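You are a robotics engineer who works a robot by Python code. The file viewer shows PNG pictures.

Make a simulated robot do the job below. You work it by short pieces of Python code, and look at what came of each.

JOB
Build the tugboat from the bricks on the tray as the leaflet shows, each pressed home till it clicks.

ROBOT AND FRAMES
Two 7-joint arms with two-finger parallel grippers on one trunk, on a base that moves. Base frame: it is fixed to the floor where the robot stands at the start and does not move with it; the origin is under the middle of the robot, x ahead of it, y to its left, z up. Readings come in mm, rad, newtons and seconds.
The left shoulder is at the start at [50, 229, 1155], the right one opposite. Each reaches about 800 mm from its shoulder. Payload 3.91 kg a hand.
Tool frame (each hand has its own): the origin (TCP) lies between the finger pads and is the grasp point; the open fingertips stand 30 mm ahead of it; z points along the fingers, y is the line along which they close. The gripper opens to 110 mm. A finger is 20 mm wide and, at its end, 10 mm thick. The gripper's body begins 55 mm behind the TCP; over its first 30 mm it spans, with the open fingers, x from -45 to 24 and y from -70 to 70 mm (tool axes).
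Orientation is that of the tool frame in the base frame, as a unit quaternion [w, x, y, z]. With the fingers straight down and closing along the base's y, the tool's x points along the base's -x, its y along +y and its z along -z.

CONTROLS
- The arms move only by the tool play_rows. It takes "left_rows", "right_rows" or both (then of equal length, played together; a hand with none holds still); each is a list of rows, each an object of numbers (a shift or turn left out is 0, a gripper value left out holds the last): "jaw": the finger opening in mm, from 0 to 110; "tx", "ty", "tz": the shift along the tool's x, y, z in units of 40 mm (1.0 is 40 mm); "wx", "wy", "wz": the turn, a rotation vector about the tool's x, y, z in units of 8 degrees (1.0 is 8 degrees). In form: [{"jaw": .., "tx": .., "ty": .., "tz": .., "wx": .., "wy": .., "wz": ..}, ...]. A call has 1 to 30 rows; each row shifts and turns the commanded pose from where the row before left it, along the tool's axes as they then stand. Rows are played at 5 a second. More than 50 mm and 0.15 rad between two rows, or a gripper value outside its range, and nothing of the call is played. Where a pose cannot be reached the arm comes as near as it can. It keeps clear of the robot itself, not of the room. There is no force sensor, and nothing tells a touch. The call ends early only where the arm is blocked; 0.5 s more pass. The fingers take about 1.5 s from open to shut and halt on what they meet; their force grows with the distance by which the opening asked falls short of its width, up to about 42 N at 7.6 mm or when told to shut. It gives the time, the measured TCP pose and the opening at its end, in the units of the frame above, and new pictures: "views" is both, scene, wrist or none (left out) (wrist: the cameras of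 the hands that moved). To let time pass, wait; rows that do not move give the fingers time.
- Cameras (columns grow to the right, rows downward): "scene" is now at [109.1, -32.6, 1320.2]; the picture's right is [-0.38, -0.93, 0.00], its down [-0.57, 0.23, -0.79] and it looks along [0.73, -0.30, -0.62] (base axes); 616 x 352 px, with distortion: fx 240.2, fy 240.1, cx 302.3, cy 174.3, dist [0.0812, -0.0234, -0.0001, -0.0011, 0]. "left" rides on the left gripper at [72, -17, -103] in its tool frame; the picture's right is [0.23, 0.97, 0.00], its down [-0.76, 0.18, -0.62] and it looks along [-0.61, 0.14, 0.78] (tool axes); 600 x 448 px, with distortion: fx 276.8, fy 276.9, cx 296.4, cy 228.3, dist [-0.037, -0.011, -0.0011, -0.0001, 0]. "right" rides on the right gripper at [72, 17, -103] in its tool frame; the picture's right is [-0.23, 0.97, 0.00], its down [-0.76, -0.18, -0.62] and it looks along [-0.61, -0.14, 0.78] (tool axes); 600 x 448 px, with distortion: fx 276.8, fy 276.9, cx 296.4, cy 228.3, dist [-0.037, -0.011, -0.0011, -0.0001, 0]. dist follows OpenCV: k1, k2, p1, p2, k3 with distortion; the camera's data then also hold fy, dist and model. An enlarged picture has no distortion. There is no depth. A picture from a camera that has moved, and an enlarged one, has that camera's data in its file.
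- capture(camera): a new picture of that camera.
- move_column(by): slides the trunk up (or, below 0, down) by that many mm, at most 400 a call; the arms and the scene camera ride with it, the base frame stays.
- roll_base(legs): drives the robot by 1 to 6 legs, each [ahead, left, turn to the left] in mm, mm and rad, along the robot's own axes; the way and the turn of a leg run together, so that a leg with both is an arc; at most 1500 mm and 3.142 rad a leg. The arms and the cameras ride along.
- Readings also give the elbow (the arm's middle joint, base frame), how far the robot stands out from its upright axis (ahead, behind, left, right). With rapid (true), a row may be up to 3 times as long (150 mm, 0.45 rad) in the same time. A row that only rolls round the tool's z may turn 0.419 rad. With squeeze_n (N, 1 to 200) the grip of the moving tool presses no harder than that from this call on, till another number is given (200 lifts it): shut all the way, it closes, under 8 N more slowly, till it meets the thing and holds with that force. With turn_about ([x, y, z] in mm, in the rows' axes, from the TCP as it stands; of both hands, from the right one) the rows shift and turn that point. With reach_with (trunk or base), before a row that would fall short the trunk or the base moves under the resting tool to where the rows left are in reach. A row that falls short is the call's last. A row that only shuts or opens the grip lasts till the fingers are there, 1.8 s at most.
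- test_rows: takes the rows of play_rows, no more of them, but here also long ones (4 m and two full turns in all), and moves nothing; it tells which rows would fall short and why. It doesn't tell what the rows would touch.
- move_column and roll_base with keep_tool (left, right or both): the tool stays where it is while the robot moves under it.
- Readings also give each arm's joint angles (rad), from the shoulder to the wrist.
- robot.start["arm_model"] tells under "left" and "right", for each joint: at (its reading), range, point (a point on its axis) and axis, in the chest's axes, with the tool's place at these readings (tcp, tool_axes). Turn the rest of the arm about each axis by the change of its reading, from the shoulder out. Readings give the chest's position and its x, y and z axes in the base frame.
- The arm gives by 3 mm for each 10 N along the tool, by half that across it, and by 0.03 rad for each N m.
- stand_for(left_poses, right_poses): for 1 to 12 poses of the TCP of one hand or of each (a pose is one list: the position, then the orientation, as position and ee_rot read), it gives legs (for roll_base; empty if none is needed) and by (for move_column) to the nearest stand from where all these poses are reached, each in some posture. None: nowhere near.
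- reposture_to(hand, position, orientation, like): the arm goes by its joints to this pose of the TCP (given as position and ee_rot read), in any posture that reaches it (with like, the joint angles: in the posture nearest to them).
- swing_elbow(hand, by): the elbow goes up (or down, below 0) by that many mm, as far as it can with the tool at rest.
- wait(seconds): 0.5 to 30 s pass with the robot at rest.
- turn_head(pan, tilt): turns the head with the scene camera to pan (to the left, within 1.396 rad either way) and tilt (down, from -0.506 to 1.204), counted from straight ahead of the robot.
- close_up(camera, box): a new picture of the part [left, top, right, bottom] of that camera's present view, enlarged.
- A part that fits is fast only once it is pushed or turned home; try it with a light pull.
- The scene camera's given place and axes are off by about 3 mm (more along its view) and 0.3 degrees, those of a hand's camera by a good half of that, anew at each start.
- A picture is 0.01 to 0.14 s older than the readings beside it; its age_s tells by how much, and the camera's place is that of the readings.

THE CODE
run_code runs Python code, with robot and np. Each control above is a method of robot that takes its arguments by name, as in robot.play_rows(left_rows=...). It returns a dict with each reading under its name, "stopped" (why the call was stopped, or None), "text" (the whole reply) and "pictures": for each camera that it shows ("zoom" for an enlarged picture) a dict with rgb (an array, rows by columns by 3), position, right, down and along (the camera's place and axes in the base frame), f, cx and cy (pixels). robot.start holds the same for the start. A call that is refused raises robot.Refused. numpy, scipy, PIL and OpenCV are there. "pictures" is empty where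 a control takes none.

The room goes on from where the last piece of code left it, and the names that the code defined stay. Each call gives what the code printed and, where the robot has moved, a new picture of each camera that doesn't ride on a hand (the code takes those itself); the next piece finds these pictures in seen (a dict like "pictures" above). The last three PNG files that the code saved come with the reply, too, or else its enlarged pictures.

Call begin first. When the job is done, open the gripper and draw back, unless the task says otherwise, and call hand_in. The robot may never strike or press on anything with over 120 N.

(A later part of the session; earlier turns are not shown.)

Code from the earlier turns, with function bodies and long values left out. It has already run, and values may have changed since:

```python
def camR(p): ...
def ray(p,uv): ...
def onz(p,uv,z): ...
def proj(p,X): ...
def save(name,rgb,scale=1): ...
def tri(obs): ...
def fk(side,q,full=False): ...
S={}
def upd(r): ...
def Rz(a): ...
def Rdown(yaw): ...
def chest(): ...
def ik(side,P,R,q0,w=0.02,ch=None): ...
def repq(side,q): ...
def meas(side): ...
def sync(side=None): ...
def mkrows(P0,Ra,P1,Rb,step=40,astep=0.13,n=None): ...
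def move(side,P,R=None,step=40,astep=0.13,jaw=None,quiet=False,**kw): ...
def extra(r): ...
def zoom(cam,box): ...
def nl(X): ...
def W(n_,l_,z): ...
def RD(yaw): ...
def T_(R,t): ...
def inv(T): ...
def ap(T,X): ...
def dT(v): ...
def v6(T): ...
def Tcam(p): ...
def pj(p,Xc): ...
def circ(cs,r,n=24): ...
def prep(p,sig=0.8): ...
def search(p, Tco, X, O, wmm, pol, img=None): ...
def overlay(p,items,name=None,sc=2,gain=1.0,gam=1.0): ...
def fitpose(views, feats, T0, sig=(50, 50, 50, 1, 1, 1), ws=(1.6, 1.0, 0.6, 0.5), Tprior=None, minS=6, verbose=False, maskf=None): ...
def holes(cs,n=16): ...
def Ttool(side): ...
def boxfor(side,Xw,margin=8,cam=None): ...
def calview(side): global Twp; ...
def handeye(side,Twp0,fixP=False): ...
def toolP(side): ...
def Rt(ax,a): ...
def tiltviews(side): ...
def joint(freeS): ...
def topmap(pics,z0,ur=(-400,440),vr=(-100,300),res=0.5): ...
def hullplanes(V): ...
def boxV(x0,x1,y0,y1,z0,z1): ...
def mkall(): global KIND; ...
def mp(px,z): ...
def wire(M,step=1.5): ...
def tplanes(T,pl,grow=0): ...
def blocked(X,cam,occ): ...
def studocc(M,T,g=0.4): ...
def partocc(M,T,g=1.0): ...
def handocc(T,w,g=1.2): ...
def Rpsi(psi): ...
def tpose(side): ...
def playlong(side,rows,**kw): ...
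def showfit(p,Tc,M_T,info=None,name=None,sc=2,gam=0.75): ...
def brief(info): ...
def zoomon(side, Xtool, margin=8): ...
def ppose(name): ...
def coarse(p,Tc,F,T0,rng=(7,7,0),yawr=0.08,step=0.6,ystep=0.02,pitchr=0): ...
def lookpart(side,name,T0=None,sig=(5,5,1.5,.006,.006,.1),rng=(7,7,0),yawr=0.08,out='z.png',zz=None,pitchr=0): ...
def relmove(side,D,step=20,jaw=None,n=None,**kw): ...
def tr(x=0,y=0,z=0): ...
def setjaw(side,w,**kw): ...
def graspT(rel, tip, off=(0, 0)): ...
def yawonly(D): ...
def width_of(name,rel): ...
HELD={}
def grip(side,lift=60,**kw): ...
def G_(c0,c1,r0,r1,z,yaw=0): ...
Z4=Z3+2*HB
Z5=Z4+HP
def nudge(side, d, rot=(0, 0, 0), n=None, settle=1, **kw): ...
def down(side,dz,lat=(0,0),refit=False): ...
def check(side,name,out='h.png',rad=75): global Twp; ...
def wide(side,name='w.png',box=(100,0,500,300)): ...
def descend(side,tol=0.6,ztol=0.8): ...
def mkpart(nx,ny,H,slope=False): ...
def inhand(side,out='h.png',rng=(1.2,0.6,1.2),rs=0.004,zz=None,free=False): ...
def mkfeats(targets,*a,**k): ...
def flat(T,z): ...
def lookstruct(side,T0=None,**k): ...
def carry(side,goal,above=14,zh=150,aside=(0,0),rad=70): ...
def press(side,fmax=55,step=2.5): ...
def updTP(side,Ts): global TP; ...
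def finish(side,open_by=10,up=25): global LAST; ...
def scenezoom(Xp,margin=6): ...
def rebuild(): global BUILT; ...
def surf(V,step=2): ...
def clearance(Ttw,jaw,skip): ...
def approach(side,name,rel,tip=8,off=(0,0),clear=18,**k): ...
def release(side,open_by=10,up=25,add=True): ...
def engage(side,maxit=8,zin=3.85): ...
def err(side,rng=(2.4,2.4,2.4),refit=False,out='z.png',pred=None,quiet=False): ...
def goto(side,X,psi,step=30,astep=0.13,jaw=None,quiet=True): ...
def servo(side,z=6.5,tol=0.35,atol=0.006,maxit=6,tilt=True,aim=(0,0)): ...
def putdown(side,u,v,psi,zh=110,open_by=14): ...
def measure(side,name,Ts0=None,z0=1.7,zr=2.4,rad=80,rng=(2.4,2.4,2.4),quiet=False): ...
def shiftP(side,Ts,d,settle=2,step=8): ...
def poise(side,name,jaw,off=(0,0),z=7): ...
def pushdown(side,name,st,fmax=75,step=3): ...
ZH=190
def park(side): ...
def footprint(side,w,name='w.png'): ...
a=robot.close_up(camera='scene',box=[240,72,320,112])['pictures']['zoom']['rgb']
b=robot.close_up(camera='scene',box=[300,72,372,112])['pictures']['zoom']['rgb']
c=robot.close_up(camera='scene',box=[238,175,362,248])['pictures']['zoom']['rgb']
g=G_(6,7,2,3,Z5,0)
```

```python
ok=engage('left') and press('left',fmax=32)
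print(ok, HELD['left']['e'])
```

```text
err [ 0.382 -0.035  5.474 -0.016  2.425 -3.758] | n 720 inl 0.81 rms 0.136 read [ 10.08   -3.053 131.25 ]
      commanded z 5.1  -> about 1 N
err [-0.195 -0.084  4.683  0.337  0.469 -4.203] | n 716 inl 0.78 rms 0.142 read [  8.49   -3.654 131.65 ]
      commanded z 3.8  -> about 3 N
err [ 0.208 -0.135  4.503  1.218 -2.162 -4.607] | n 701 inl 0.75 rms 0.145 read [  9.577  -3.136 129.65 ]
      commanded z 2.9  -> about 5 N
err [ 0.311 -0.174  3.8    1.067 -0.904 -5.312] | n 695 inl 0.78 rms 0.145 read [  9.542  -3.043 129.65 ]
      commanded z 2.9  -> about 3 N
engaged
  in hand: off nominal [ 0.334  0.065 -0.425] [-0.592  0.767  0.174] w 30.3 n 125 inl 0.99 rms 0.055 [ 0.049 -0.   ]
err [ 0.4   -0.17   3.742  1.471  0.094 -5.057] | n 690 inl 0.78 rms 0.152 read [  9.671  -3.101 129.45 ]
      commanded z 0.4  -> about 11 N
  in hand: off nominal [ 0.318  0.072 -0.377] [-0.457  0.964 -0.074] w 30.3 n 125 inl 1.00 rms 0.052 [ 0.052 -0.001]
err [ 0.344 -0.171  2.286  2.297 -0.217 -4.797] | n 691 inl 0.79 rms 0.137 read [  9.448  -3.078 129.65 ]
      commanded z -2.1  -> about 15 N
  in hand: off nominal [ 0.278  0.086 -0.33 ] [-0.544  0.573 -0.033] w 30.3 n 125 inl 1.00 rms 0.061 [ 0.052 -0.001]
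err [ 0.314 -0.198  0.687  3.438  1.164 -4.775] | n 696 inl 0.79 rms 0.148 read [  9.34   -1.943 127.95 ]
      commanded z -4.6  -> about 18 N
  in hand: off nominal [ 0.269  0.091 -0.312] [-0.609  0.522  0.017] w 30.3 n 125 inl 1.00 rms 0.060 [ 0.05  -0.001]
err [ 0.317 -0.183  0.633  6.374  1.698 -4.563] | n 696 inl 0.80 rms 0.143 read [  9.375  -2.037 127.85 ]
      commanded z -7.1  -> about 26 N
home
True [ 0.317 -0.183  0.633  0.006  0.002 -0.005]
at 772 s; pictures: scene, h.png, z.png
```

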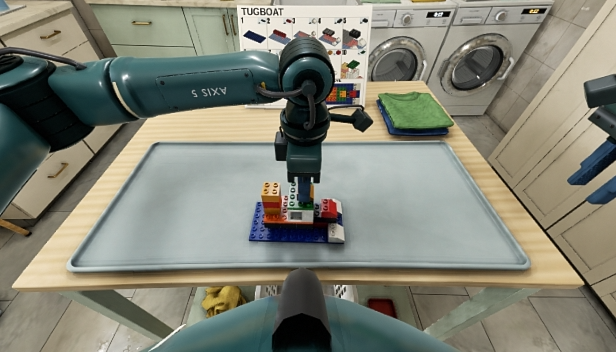

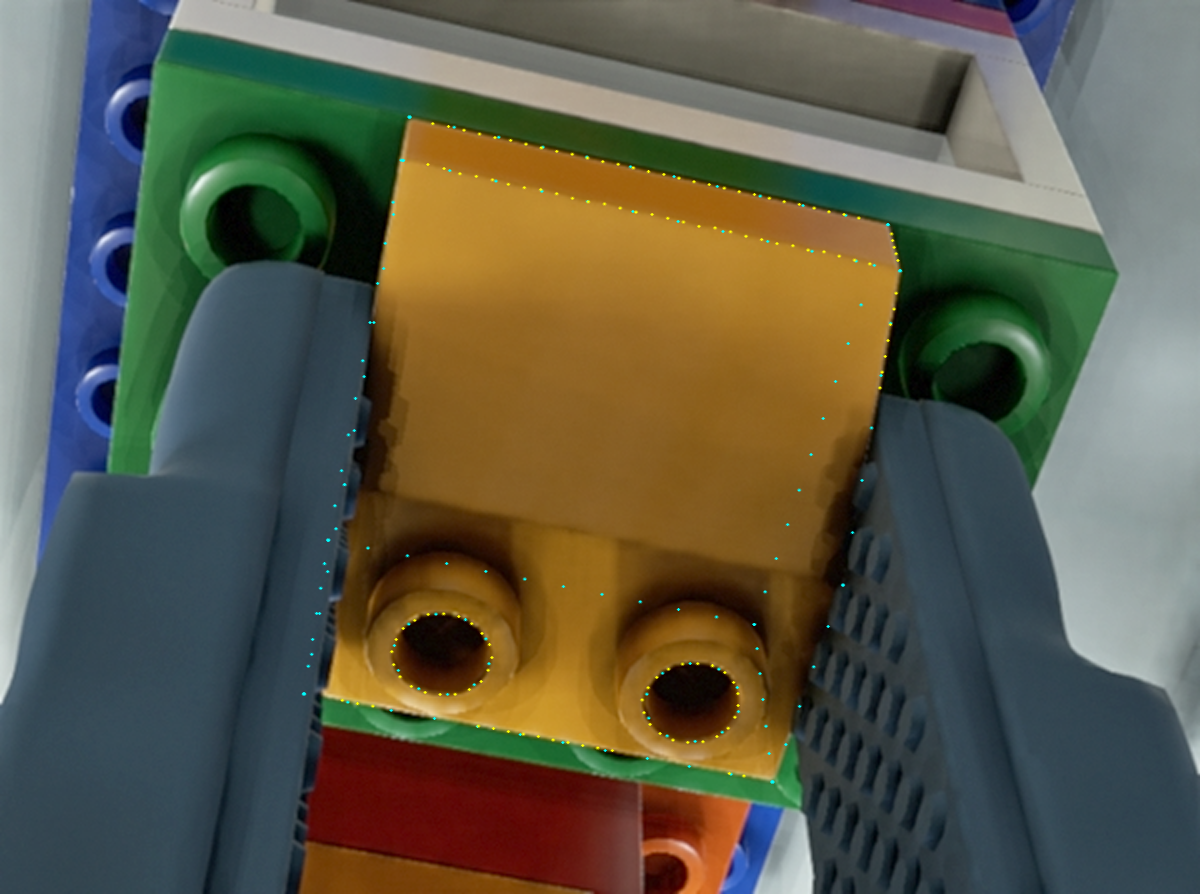

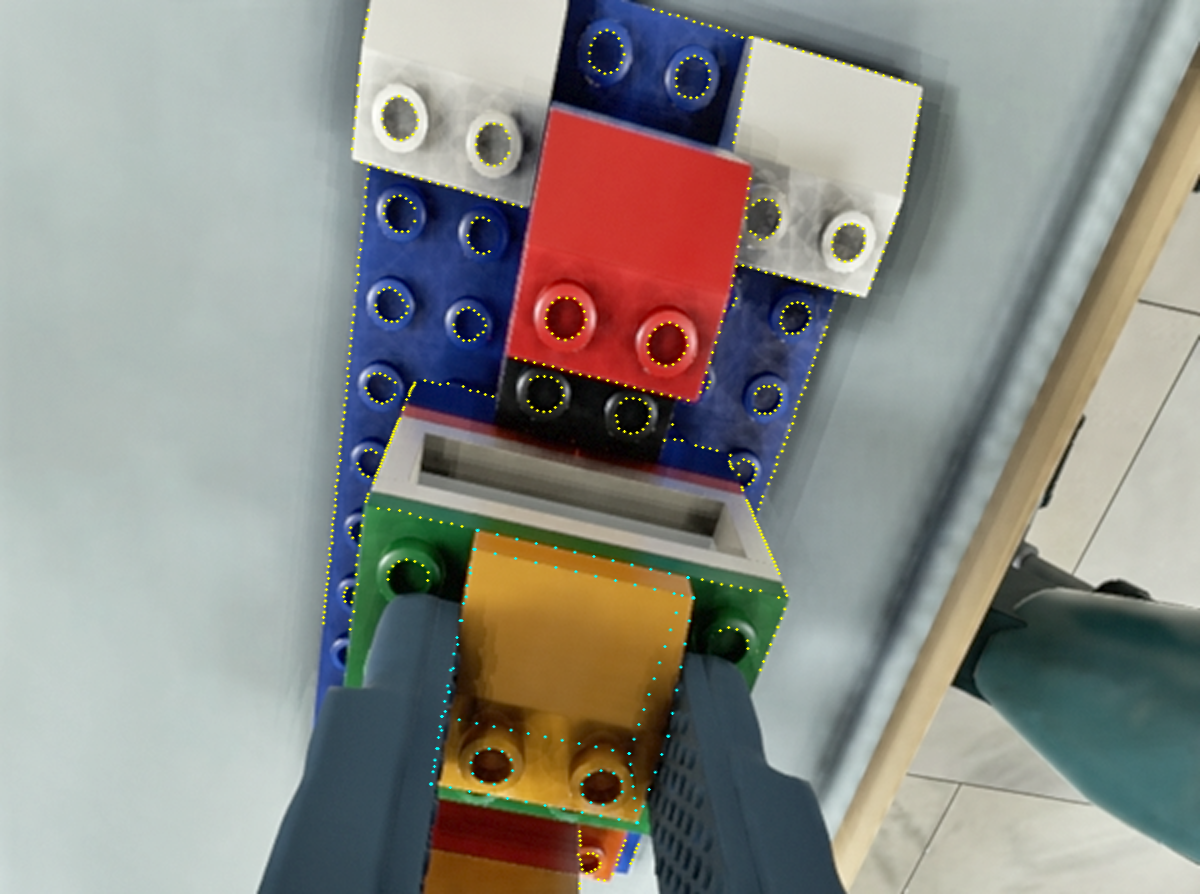

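```python
finish('left',up=30)
```

```text
   plate now [-5.004 -1.611 -0.018]
check ysl [ 0.178 -0.349  0.502 -4.357  6.071  1.545] n 152 inl 1.00 rms 0.040 bias [-0.032 -0.   ] sd [0.128 0.169 0.363 9.529 7.56  5.58 ]
   plate moved [ -4.168  -3.219  -0.357  -2.532  -1.663 -16.819]
   plate now [-4.168 -3.219 -0.017]
at 775 s; pictures: scene, z.png, h.png
```

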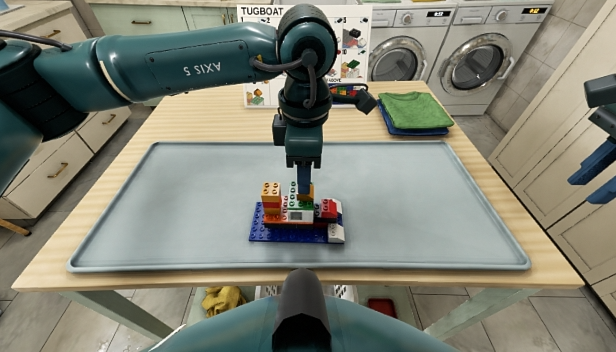

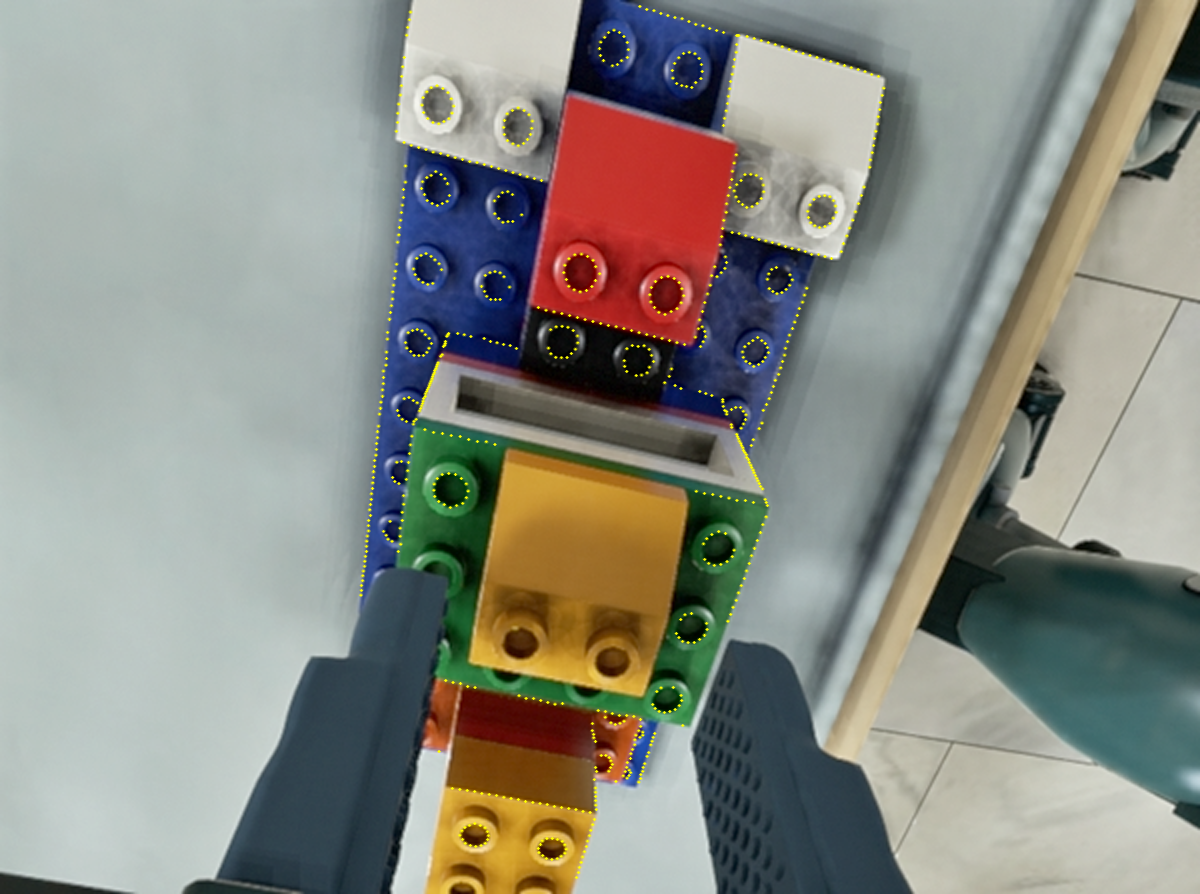

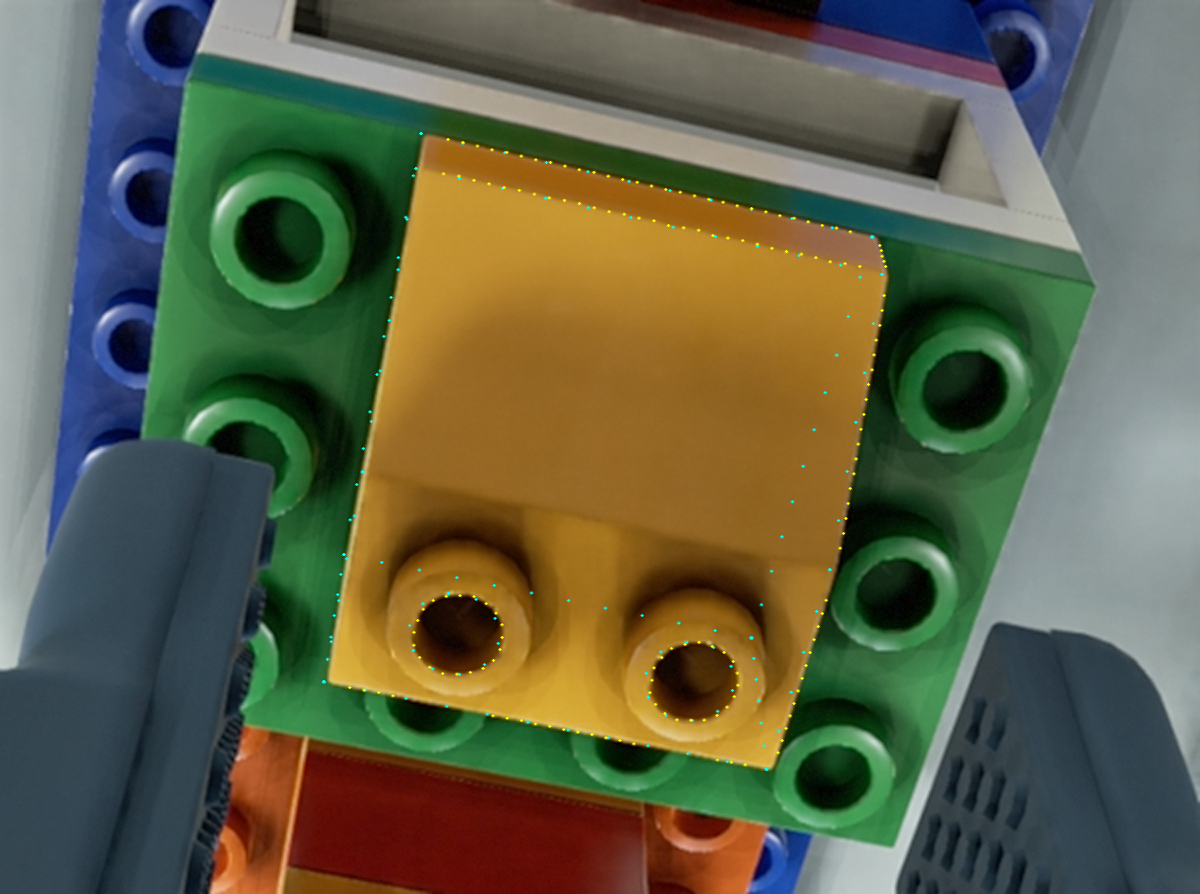

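```python
X,p=tpose('left'); goto('left',[X[0],X[1],205],p); setjaw('left',110)
goto('left',[0,70,205],np.pi/2,quiet=False)
goto('left',[0,70,175],np.pi/2,quiet=False)
wide('left')
```

```text
left at [ -0.089  70.504 206.65 ] off [-0.089  0.504  1.65 ] psi 90.1 w 109.9 q [1.768, 0.22, -1.497, 1.424, -1.4, 1.712, 1.213]
left at [  1.587  69.748 174.25 ] off [ 1.587 -0.252 -0.75 ] psi 90.0 w 109.9 q [1.719, 0.23, -1.527, 1.457, -1.438, 1.663, 1.223]
at 782 s; pictures: scene, w.png
```

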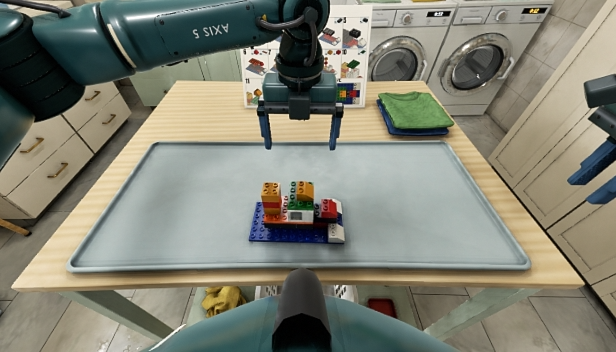

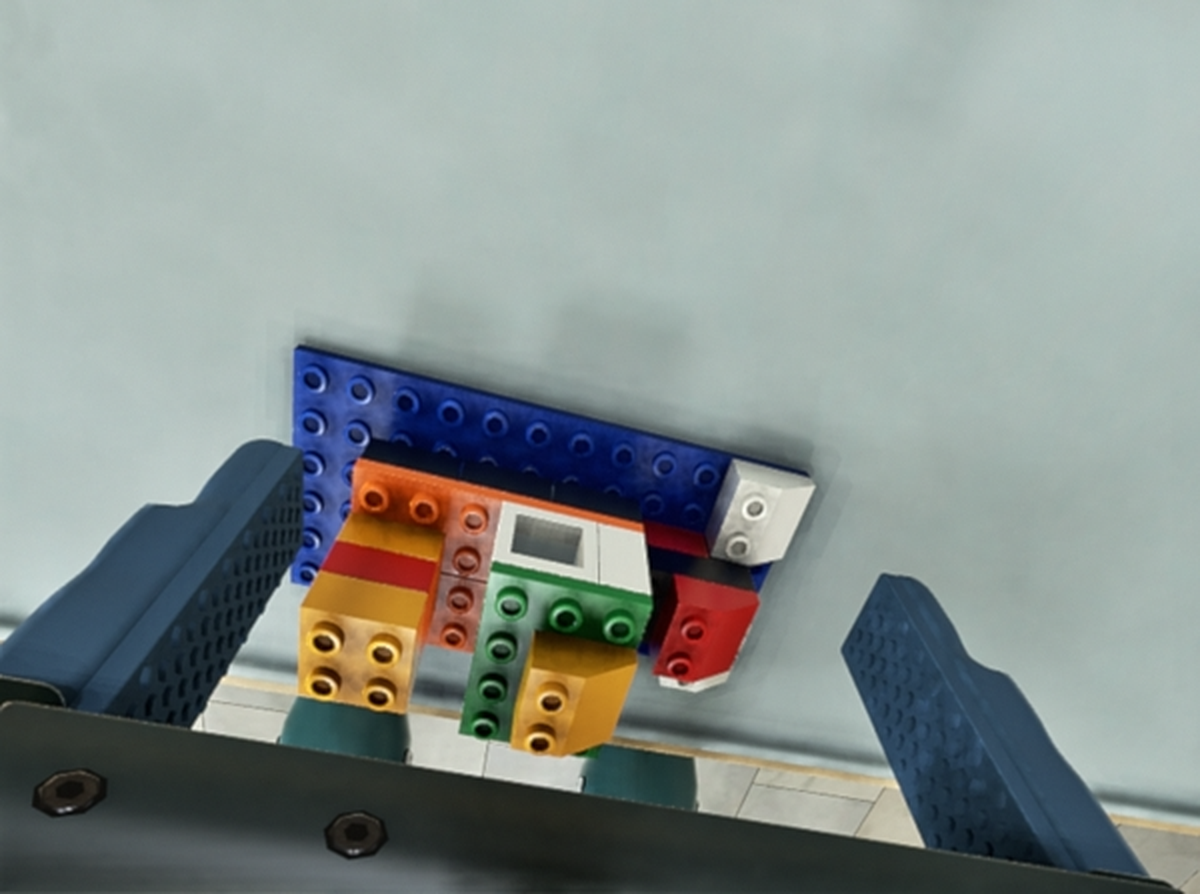

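```python
a=robot.close_up(camera='left',box=[190,140,380,265])['pictures']['zoom']['rgb']; save('a.png',a[::-1,::-1].copy(),2)
b=robot.close_up(camera='left',box=[248,160,338,240])['pictures']['zoom']['rgb']; save('b.png',b[::-1,::-1].copy(),2)
c=robot.close_up(camera='scene',box=[238,172,362,248])['pictures']['zoom']['rgb']; save('c.png',c,2)
```

```text
at 782 s; pictures: a.png, b.png, c.png
```

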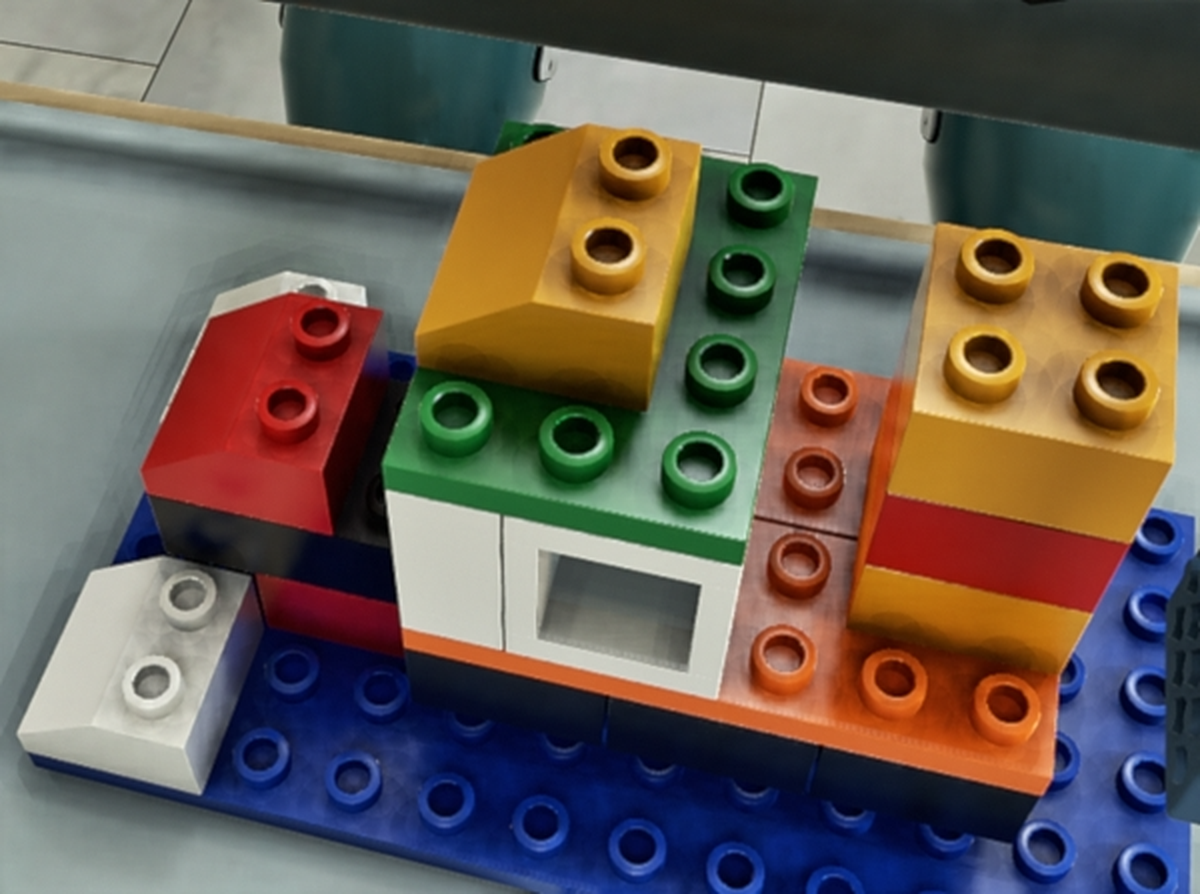

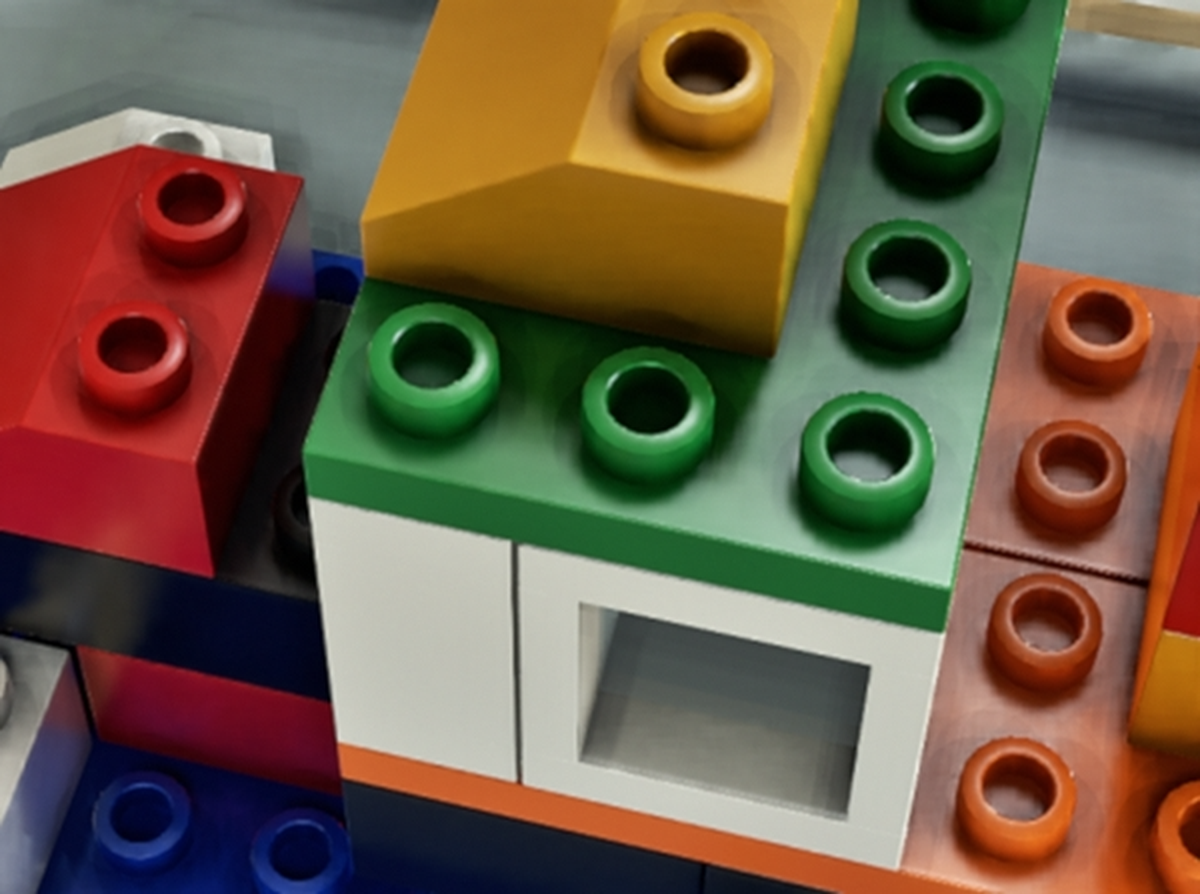

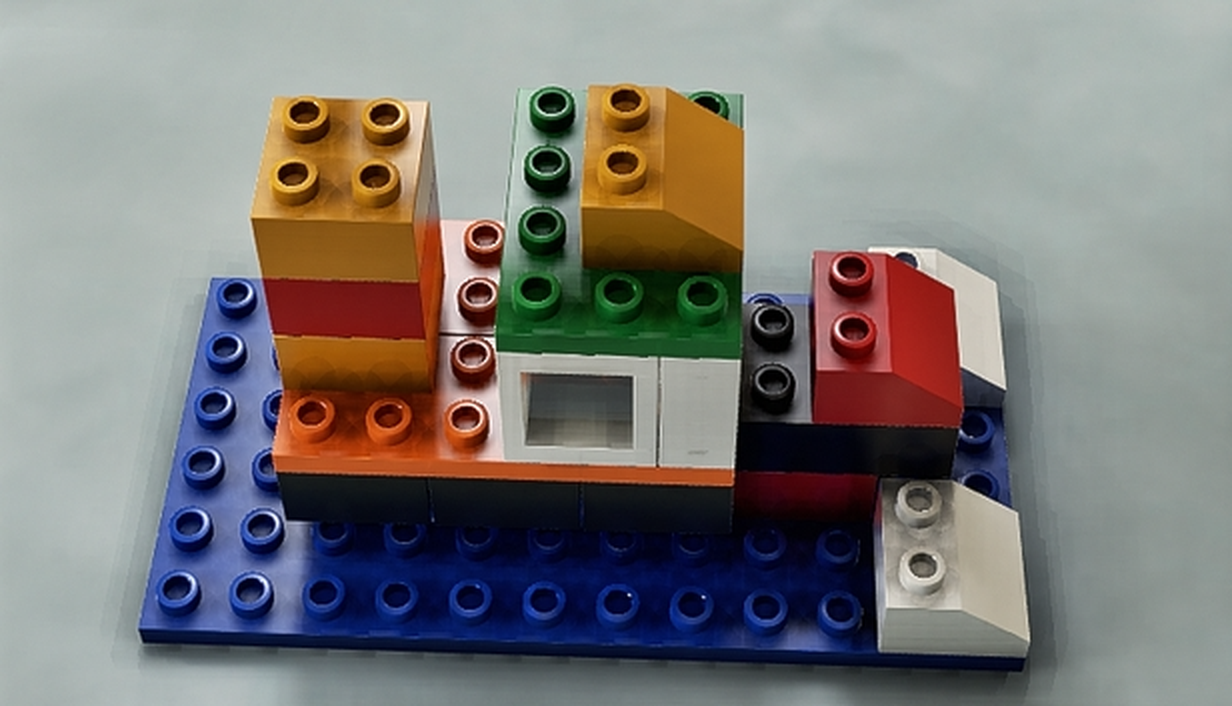

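```python
goto('left',[0,70,210],np.pi/2)
goto('left',[-400,-50,ZH+10],0,step=40,quiet=False)
setjaw('right',110)
robot.wait(seconds=2)
print(tpose('left'),tpose('right'),S['left_width'],S['right_width'])
a=robot.close_up(camera='scene',box=[236,2,306,82])['pictures']['zoom']['rgb']; save('a.png',a,2)
b=robot.close_up(camera='scene',box=[300,2,374,82])['pictures']['zoom']['rgb']; save('b.png',b,2)
c=robot.close_up(camera='scene',box=[238,172,362,248])['pictures']['zoom']['rgb']; save('c.png',c,2)
```

```text
left at [-404.236  -46.473  199.35 ] off [-4.236  3.527 -0.65 ] psi 0.3 w 109.9 q [1.616, 1.468, -1.281, 1.97, -1.436, 1.876, -1.058]
(array([-403.862,  -46.331,  199.45 ]), np.float64(0.004404391437634048)) (array([408.459, -48.405, 191.15 ]), np.float64(3.1459958541597017)) 109.9 109.3
at 789 s; pictures: scene, a.png, b.png, c.png
```

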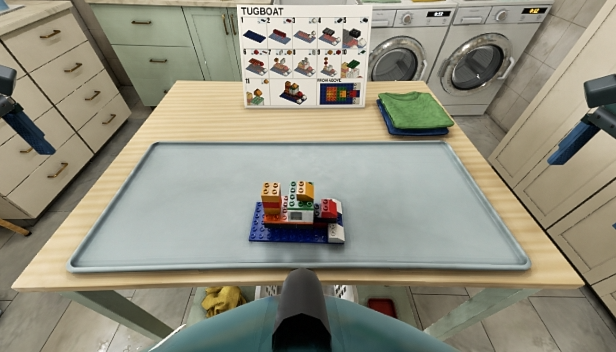

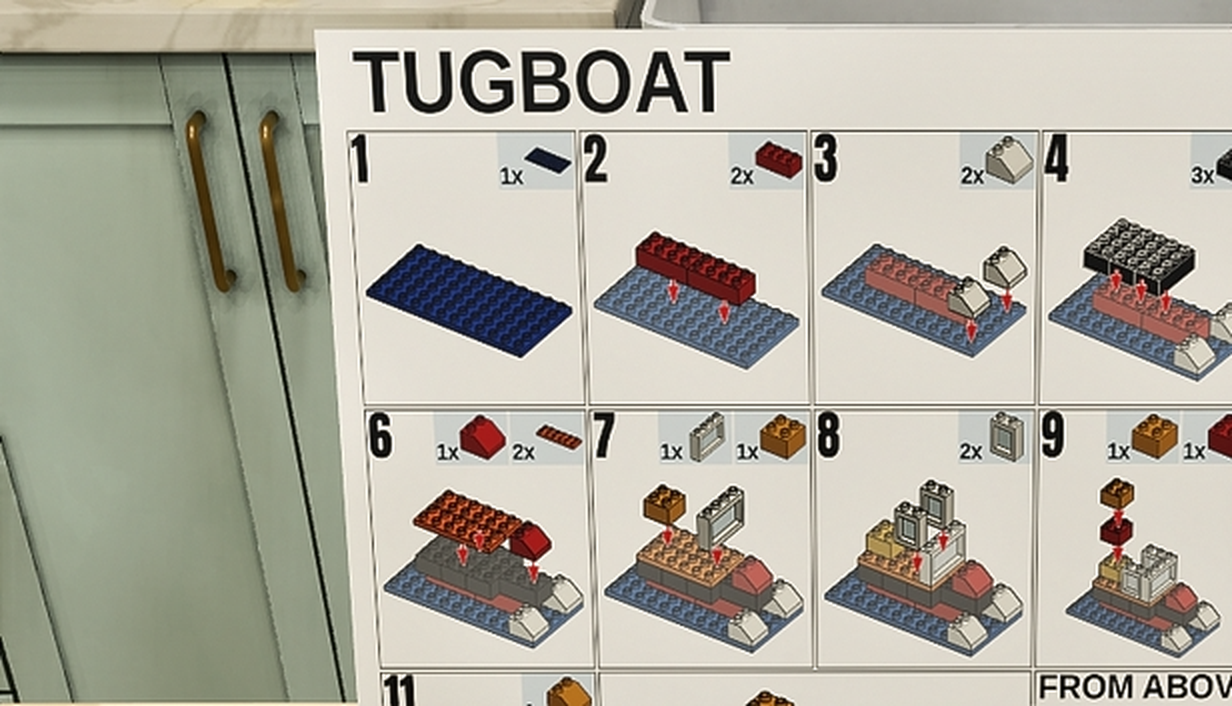

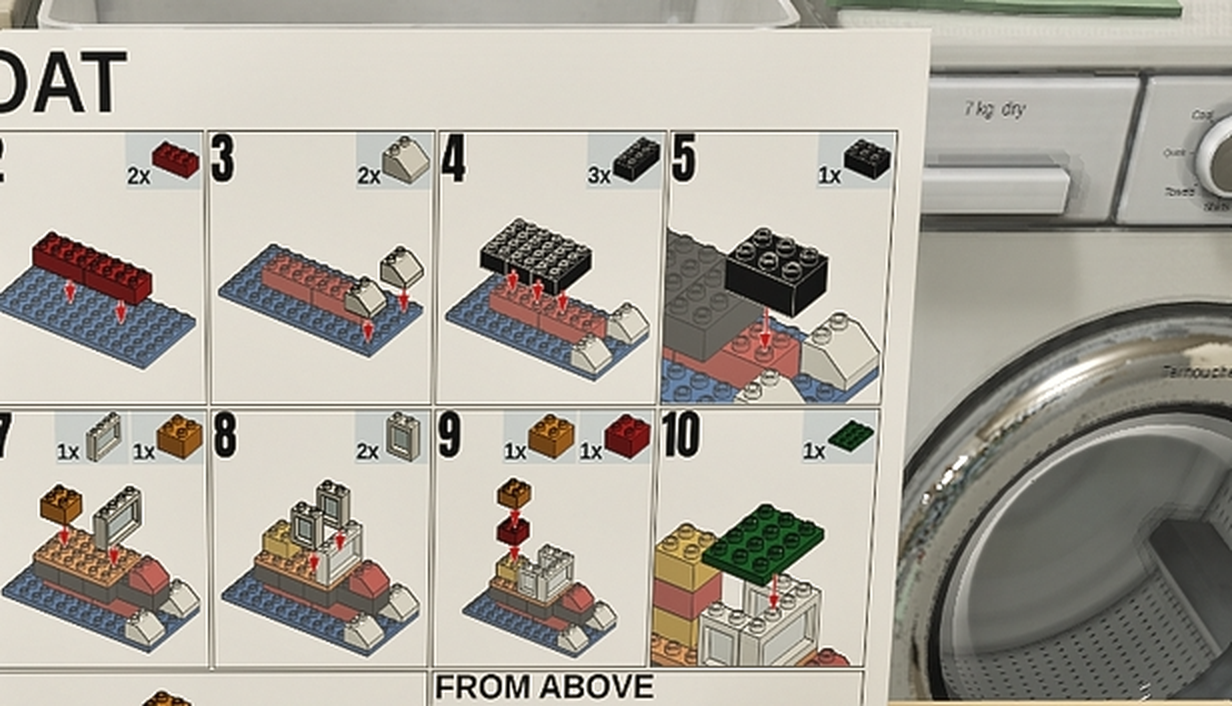

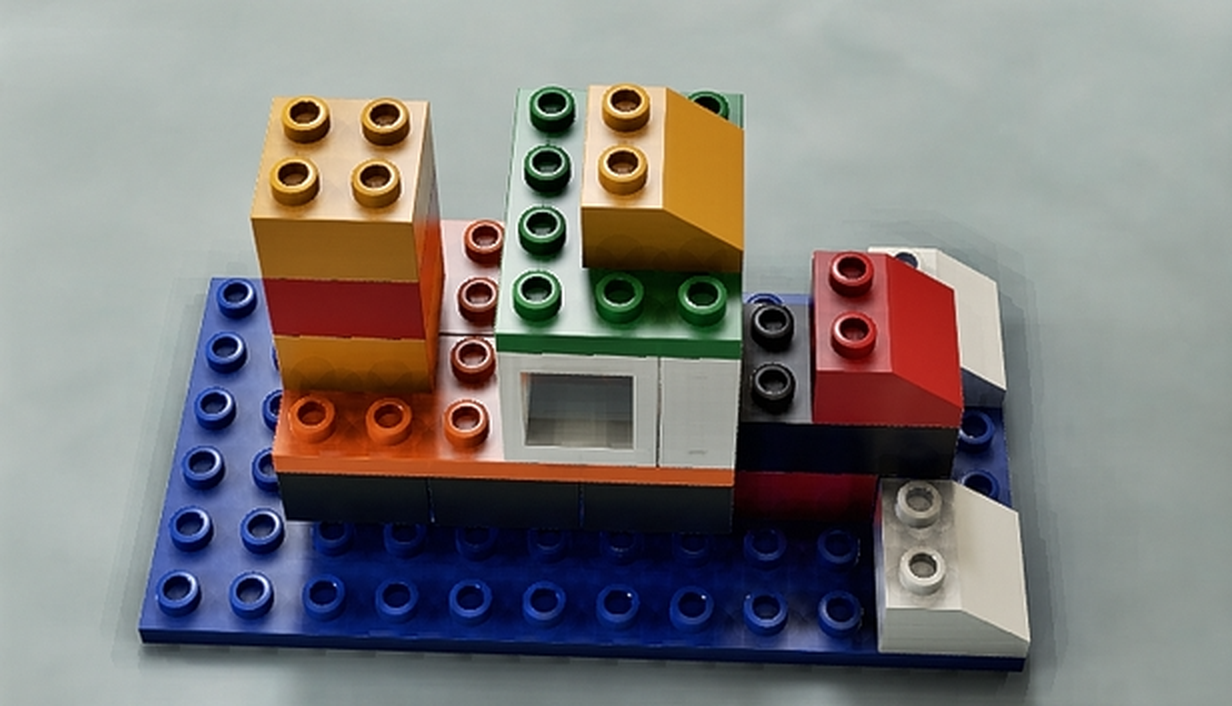

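Request:
hand_in()

```text
Handed in.
```

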